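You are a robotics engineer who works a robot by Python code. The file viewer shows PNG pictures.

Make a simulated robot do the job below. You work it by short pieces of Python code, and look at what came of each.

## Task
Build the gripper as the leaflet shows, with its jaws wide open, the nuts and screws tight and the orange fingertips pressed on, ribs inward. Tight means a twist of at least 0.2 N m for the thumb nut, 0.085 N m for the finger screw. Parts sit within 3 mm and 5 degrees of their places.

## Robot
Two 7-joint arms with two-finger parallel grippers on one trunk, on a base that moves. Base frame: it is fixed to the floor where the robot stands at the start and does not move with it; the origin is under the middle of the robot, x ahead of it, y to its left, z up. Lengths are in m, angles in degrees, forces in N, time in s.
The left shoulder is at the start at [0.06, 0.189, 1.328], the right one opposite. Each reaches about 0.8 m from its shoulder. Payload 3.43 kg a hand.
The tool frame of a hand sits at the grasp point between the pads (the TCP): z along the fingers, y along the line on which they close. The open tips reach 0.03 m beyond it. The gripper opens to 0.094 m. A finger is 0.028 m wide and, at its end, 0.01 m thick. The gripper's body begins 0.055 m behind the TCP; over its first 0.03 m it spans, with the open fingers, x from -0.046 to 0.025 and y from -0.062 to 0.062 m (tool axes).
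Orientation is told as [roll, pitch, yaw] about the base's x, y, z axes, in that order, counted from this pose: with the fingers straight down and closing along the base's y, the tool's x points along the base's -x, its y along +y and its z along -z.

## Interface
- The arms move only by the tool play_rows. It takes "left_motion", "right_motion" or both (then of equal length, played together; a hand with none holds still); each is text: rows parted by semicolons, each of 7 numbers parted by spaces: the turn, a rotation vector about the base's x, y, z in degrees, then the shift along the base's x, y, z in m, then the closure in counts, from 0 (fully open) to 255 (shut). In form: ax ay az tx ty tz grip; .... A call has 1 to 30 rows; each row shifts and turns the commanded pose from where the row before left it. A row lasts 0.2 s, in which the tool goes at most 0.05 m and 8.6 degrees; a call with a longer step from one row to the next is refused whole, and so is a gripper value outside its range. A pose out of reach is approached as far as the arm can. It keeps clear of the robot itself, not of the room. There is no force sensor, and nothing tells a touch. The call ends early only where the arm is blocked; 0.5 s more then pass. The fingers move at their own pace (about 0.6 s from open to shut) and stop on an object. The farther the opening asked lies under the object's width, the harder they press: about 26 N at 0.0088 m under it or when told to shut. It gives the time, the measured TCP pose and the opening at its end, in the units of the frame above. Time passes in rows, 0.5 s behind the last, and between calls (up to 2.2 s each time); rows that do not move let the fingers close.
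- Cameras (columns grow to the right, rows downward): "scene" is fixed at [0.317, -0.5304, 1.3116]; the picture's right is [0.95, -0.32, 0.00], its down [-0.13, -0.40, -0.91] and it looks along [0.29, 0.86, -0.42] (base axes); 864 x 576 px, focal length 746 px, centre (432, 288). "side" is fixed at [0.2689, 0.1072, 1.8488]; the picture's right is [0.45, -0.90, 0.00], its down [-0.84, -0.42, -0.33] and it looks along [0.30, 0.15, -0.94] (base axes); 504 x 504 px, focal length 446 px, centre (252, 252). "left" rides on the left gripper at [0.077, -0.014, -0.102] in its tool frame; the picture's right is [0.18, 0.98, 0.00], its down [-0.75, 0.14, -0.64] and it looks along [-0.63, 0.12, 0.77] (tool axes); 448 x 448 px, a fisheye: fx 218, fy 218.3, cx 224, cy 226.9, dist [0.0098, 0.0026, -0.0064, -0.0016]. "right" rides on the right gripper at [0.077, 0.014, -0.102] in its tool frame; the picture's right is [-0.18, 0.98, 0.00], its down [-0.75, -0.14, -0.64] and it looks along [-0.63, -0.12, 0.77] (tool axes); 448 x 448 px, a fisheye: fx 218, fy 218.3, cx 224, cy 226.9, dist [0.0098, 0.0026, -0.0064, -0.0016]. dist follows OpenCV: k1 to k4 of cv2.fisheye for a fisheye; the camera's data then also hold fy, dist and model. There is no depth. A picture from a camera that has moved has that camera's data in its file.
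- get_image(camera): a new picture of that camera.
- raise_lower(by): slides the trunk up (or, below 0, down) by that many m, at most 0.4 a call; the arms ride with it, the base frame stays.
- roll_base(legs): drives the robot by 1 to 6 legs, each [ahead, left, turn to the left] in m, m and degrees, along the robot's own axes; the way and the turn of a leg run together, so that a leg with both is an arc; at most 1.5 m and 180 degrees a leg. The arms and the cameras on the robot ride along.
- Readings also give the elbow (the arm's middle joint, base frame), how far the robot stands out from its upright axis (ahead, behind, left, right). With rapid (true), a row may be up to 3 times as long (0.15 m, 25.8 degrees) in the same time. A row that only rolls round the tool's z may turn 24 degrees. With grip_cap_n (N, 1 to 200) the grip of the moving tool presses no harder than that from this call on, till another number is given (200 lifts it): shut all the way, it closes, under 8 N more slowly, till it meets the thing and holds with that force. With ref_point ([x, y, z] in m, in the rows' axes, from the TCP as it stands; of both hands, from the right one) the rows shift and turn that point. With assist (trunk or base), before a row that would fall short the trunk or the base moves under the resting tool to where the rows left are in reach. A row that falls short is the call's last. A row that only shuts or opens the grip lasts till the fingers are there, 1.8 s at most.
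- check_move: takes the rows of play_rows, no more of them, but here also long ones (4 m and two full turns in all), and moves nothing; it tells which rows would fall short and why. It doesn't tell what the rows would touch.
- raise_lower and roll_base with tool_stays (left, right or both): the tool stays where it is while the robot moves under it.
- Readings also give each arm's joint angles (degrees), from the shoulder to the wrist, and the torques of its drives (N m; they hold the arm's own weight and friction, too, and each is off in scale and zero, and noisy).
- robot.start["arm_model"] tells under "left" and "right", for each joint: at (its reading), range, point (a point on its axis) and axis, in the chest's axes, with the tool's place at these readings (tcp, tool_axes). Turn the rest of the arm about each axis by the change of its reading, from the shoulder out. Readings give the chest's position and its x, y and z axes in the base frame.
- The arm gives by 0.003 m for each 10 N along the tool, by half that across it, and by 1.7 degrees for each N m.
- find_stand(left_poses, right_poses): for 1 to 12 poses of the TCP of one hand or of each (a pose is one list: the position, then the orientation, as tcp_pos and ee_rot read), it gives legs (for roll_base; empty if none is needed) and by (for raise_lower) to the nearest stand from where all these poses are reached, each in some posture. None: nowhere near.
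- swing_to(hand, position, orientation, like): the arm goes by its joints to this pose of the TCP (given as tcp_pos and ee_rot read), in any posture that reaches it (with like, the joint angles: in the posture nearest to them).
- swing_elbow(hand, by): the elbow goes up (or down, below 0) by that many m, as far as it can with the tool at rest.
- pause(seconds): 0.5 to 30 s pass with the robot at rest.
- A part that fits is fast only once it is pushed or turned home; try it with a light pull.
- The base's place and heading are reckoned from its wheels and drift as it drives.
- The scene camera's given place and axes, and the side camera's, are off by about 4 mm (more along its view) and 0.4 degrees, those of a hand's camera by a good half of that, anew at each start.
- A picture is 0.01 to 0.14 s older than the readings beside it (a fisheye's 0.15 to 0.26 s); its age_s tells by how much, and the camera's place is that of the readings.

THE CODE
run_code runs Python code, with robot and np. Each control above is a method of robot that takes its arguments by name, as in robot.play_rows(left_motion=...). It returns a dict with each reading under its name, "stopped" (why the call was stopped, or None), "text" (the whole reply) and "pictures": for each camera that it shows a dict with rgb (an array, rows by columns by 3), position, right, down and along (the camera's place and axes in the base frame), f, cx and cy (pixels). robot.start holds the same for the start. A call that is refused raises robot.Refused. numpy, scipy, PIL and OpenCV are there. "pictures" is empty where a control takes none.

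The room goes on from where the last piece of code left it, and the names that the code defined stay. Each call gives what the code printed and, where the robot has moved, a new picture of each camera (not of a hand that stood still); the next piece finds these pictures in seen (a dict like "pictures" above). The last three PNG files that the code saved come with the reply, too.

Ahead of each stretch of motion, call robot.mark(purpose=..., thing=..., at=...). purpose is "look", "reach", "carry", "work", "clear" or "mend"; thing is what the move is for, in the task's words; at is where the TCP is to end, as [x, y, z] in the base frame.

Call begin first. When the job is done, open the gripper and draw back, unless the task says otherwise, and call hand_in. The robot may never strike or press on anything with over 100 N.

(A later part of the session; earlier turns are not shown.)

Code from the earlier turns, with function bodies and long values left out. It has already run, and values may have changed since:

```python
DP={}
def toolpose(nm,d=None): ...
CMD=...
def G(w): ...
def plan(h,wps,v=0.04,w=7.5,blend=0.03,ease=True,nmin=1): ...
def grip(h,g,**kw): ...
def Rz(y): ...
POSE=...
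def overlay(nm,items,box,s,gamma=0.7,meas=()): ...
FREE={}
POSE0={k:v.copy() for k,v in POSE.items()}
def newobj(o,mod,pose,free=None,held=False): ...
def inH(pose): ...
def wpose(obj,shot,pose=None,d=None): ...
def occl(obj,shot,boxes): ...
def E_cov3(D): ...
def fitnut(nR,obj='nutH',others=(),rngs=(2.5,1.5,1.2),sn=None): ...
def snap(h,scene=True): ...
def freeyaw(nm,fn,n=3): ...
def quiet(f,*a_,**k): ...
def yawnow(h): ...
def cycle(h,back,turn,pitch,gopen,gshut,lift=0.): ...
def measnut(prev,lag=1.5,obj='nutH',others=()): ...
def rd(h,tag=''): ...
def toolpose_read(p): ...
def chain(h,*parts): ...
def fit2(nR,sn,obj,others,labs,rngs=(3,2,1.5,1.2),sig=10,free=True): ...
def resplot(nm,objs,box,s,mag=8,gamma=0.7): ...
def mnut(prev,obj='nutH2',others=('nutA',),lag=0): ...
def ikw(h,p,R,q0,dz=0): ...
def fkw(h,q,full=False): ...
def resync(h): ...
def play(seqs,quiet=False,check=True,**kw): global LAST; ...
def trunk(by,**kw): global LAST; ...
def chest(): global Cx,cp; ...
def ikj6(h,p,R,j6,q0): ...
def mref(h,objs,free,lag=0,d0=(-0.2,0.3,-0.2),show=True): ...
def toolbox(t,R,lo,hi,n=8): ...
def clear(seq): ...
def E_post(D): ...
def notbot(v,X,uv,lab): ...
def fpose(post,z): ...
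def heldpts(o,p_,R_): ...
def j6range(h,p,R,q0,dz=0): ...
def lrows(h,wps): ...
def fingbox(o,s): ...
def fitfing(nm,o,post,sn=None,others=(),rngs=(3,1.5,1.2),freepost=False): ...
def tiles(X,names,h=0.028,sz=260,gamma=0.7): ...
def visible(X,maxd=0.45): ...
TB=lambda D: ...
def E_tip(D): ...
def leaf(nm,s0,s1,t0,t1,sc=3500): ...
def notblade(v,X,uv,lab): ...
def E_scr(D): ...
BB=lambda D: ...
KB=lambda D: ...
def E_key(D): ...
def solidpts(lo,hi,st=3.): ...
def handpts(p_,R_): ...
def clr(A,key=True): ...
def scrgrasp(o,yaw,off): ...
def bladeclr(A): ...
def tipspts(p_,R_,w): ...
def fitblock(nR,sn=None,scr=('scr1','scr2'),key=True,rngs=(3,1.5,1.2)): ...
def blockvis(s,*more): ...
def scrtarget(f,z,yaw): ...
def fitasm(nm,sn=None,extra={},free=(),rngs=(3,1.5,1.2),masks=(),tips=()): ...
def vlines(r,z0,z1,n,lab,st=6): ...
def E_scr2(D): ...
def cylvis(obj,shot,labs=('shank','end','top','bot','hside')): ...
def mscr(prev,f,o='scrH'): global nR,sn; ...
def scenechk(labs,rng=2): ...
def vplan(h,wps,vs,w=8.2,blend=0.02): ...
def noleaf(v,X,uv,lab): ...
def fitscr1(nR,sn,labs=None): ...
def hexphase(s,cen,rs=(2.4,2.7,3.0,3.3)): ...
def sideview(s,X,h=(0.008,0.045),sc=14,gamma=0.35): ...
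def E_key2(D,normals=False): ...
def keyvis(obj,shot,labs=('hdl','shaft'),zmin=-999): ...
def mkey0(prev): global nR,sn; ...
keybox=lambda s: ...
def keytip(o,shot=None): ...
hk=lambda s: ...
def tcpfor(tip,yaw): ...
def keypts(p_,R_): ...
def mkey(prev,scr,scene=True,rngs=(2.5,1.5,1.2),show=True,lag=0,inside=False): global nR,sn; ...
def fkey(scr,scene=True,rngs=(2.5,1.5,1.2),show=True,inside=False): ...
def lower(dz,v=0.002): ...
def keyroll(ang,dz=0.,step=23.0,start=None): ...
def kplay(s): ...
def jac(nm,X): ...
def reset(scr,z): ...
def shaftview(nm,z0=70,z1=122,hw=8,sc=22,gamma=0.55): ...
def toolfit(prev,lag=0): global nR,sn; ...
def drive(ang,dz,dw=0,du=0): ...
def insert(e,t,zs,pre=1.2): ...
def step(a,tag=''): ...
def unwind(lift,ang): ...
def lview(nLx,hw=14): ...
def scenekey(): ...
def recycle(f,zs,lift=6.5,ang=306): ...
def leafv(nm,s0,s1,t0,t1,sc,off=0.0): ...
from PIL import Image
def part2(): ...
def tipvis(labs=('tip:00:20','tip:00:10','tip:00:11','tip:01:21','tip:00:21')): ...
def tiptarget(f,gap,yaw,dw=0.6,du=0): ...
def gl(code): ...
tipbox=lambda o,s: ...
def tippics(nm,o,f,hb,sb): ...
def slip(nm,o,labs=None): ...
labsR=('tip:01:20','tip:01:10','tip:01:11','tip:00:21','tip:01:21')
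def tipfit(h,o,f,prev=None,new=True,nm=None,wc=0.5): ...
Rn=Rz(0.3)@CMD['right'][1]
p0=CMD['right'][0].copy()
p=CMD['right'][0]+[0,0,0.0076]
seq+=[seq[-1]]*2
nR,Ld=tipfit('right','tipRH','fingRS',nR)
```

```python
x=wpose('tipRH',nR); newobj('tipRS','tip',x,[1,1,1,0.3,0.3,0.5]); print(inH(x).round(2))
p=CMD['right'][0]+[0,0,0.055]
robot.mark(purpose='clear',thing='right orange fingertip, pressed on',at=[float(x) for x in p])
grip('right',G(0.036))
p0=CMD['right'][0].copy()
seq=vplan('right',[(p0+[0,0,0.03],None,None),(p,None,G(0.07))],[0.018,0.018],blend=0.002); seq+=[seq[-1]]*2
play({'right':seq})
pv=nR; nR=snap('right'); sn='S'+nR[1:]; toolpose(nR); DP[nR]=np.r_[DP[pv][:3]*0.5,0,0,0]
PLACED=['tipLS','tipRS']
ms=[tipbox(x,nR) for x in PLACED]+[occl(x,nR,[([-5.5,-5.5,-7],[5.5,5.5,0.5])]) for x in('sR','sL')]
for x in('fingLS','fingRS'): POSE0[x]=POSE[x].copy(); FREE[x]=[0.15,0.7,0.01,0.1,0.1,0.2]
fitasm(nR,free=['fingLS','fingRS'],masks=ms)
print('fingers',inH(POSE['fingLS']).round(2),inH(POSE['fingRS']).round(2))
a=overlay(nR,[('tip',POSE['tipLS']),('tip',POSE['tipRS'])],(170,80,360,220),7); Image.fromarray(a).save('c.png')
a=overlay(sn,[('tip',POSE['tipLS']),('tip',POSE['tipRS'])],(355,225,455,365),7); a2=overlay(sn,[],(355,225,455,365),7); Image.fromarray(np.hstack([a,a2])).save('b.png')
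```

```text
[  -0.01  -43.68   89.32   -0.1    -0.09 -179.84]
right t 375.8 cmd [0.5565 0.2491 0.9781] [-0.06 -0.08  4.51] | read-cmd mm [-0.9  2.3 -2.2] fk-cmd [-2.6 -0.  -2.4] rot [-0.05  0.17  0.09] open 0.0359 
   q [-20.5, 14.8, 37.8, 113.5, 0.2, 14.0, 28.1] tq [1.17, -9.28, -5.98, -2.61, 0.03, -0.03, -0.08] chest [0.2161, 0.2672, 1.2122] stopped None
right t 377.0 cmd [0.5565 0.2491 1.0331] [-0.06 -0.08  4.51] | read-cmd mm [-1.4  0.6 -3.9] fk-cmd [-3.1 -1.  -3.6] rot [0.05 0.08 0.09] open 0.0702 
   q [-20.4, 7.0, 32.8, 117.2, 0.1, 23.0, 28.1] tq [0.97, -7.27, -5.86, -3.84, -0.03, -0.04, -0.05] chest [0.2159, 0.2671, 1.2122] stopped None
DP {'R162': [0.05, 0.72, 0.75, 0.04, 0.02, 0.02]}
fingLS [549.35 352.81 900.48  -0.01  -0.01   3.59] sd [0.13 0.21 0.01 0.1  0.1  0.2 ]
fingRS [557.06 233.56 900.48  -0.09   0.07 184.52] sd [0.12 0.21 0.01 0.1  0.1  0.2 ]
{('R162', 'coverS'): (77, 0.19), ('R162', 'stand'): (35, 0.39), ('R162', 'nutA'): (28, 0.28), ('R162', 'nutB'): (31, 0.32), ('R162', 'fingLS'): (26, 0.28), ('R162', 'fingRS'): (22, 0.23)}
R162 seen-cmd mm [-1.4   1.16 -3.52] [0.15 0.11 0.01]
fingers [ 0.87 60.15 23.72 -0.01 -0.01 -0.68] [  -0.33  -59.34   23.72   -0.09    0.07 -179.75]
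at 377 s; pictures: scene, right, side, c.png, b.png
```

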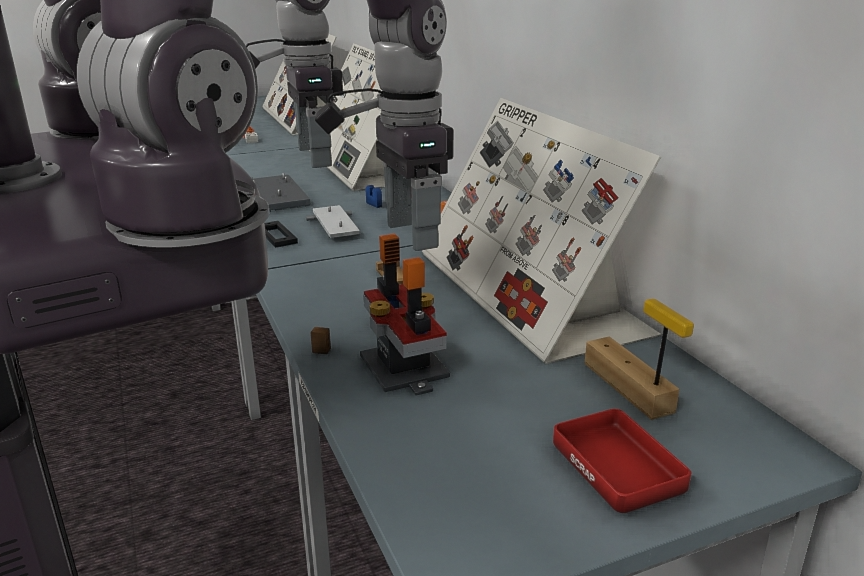

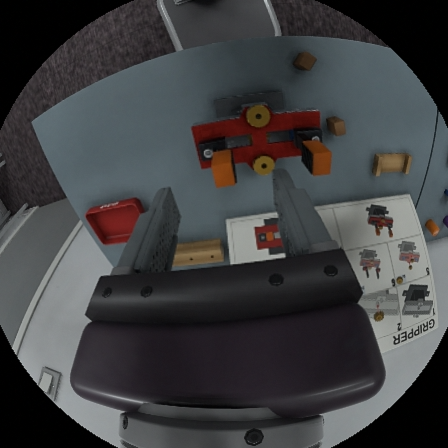

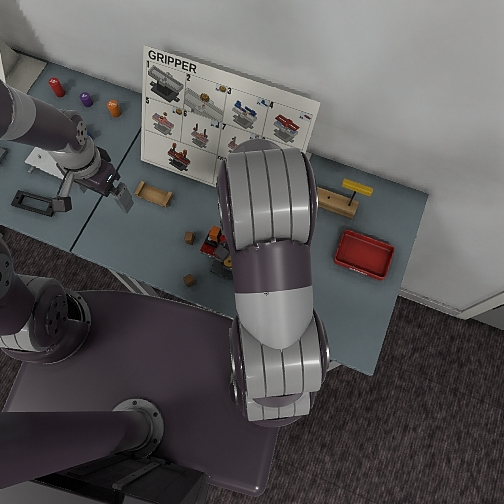

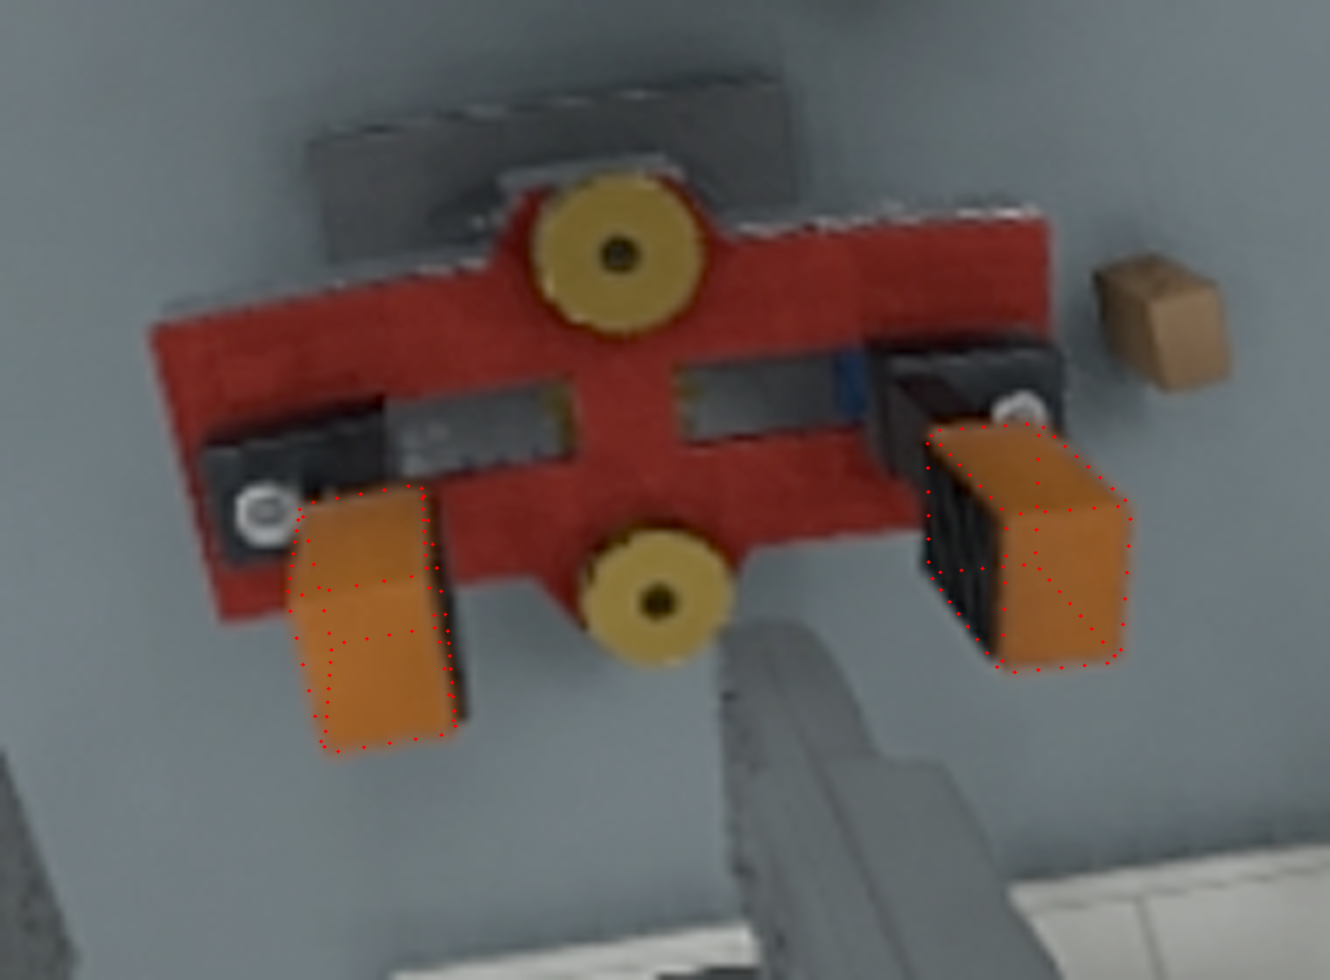

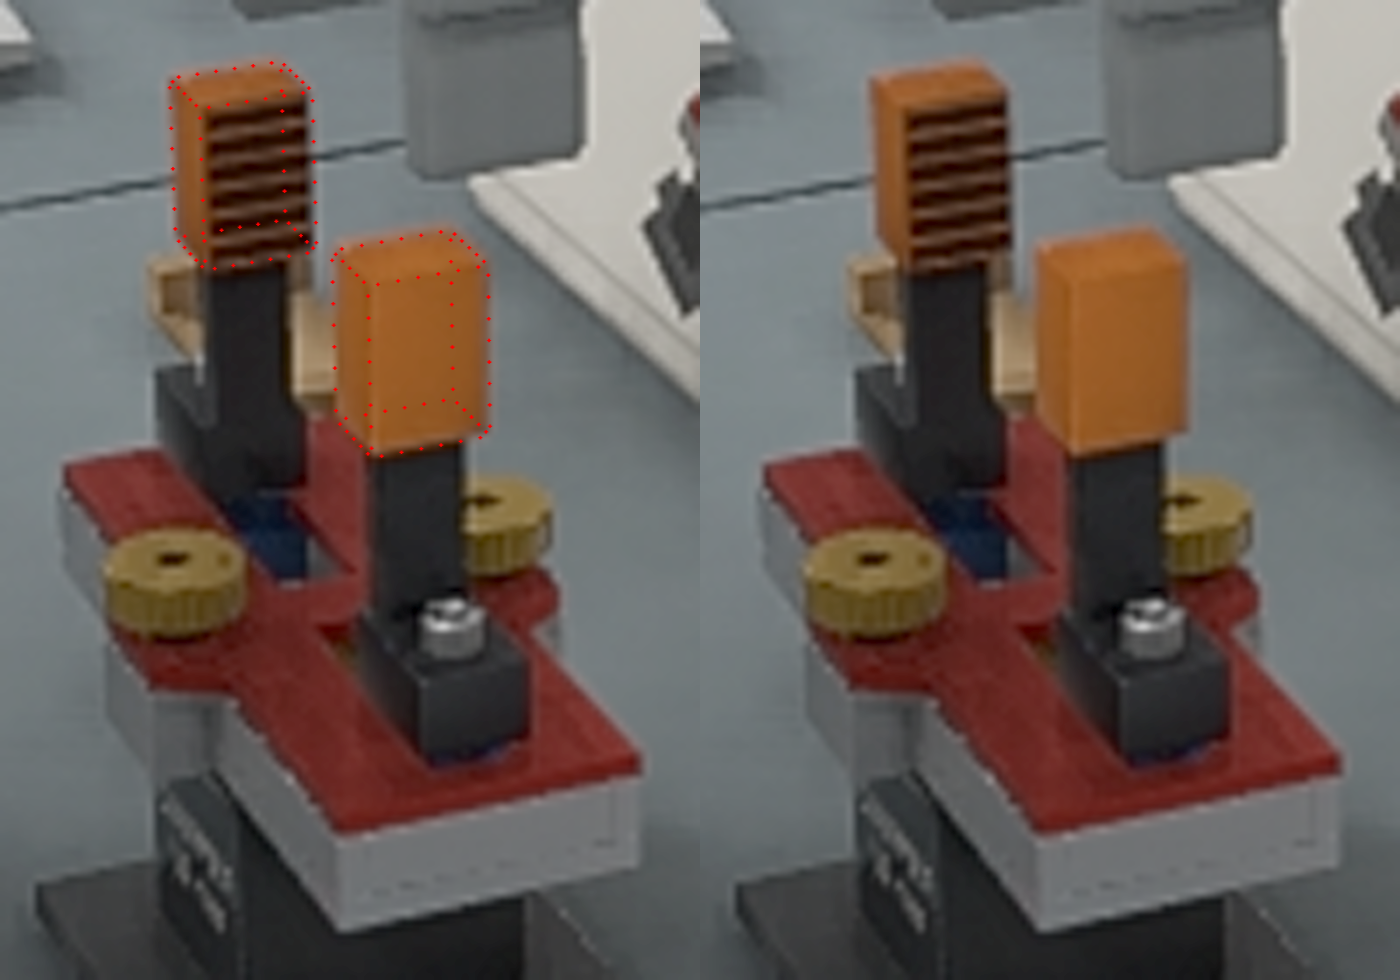

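```python
p0=CMD['right'][0].copy(); pR=np.array([0.61,0.04,1.07])
robot.mark(purpose='clear',thing='the finished gripper',at=[float(x) for x in pR])
seq=vplan('right',[(p0+[0.005,-0.03,0.015],None,None),(pR,None,0)],[0.03,0.04],blend=0.015)
play({'right':seq})
s=robot.get_image(camera='scene')['pictures']['scene']['rgb']; d=robot.get_image(camera='side')['pictures']['side']['rgb']
s0=robot.start['pictures']['scene']['rgb']; d0=robot.start['pictures']['side']['rgb']
Image.fromarray(np.vstack([s0,s])).save('a.png')
Image.fromarray(np.hstack([d0,d])).resize((1764,882),Image.BICUBIC).save('b.png')
Image.fromarray(s[215:400,340:620]).resize((1400,925),Image.BICUBIC).save('c.png')
```

```text
right t 379.0 cmd [0.61 0.04 1.07] [-0.06 -0.08  4.51] | read-cmd mm [-0.6  1.2 -4.1] fk-cmd [-1.1 -0.5 -1.8] rot [ 0.25  0.2  -0.01] open 0.094 
   q [22.7, 4.6, 28.3, 115.6, 0.4, 31.4, -15.3] tq [0.55, -7.96, -5.66, -4.09, -0.09, -0.2, -0.04] chest [0.2168, 0.2661, 1.2129] stopped None
at 379 s; pictures: scene, right, side, a.png, b.png, c.png
```

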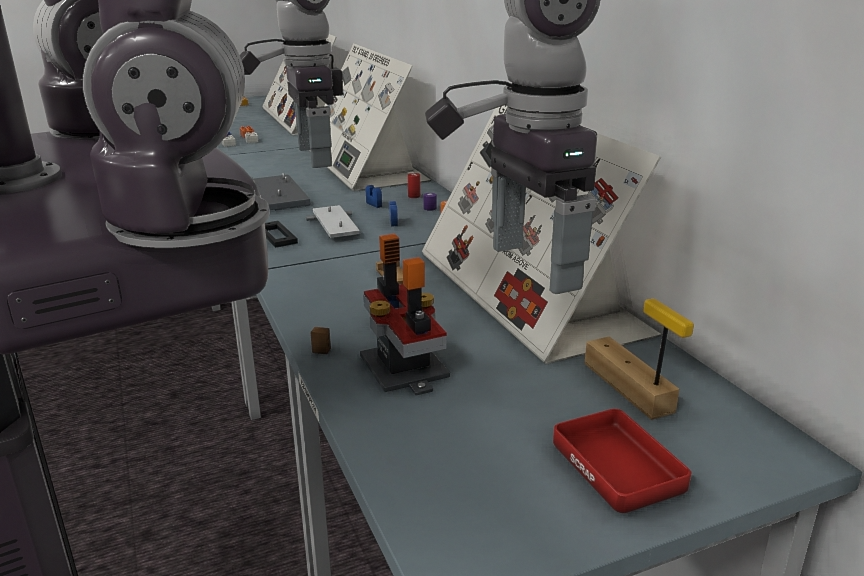

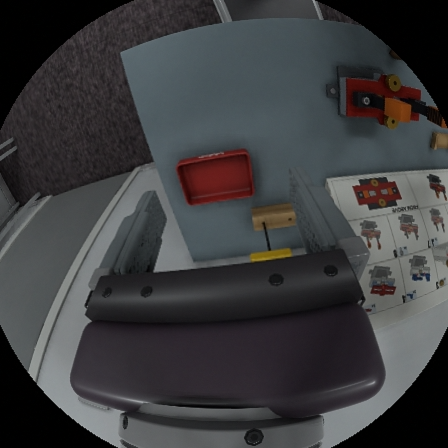

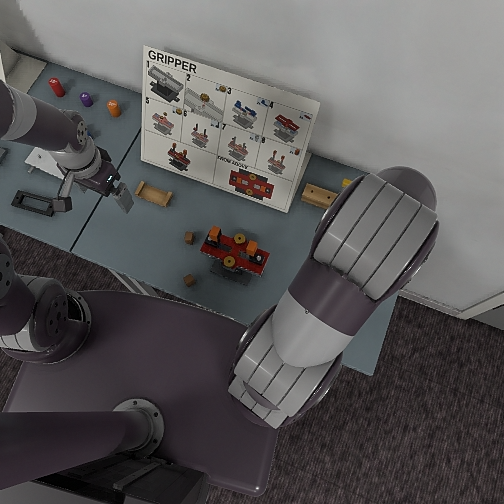

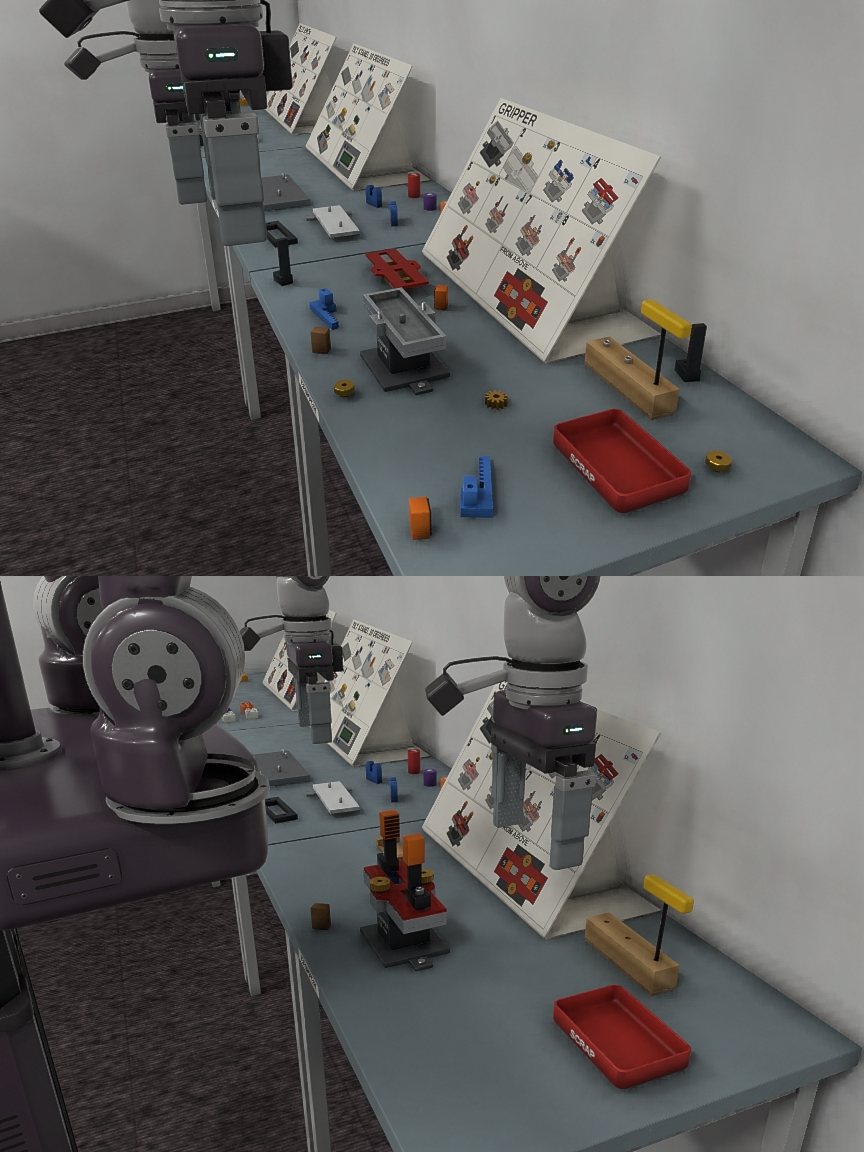

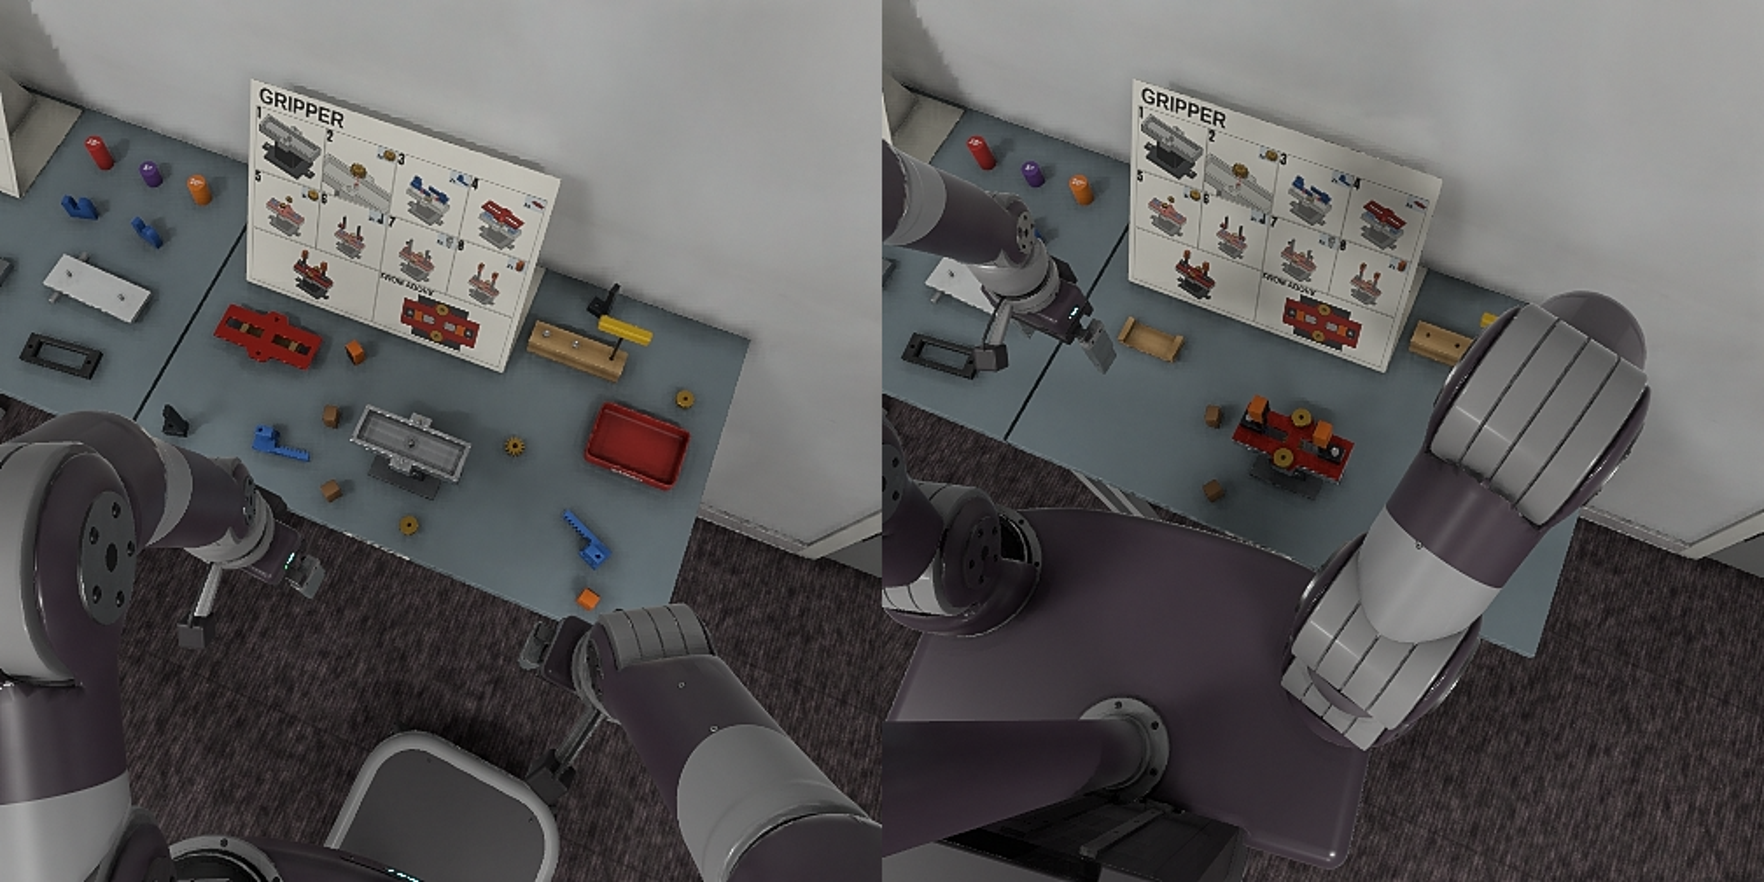

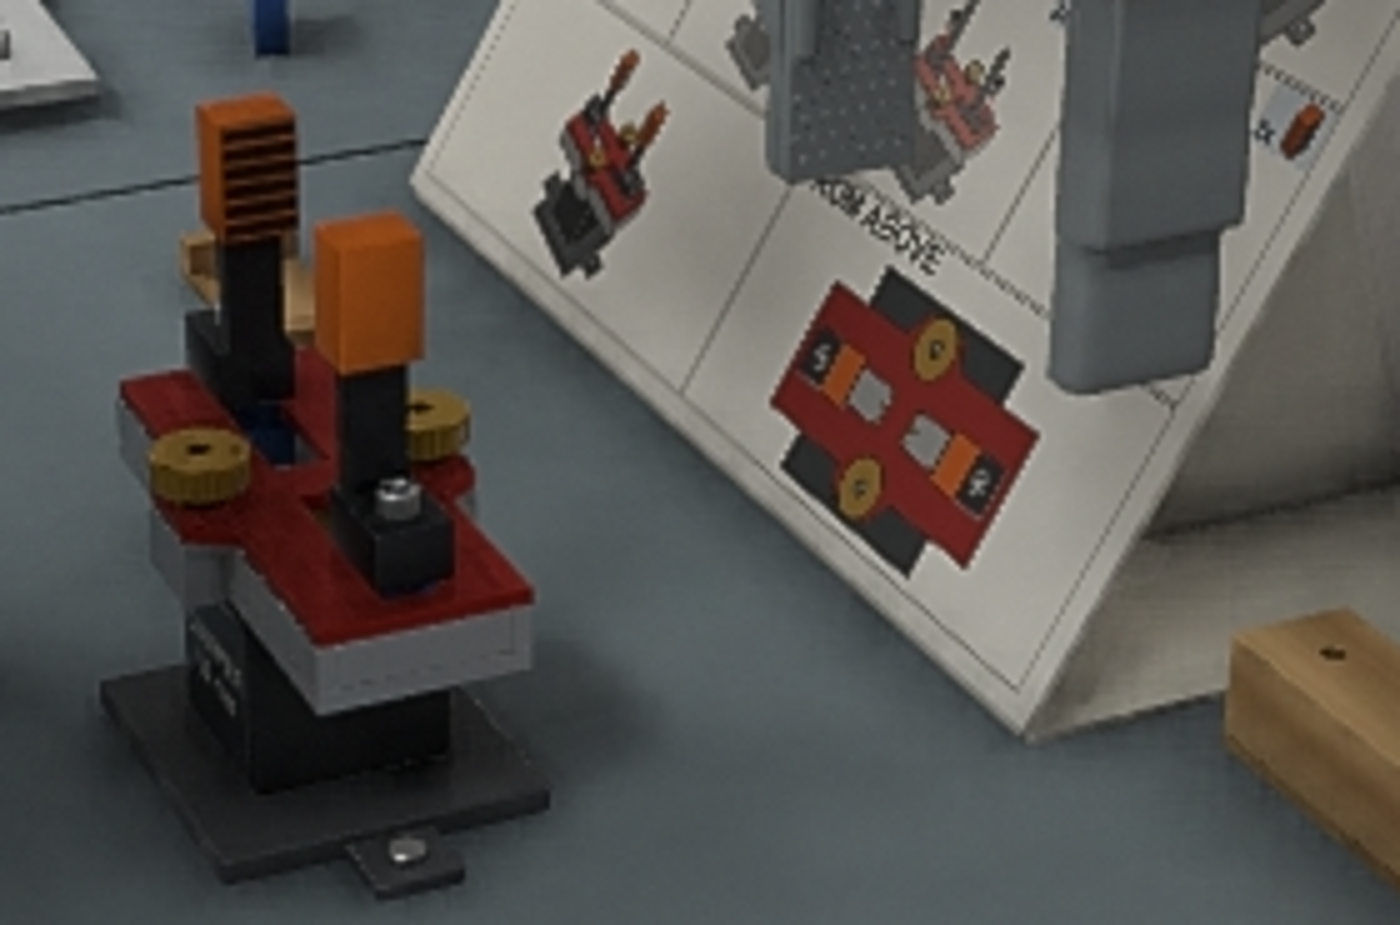

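Request:
hand_in()

```text
Handed in.
```

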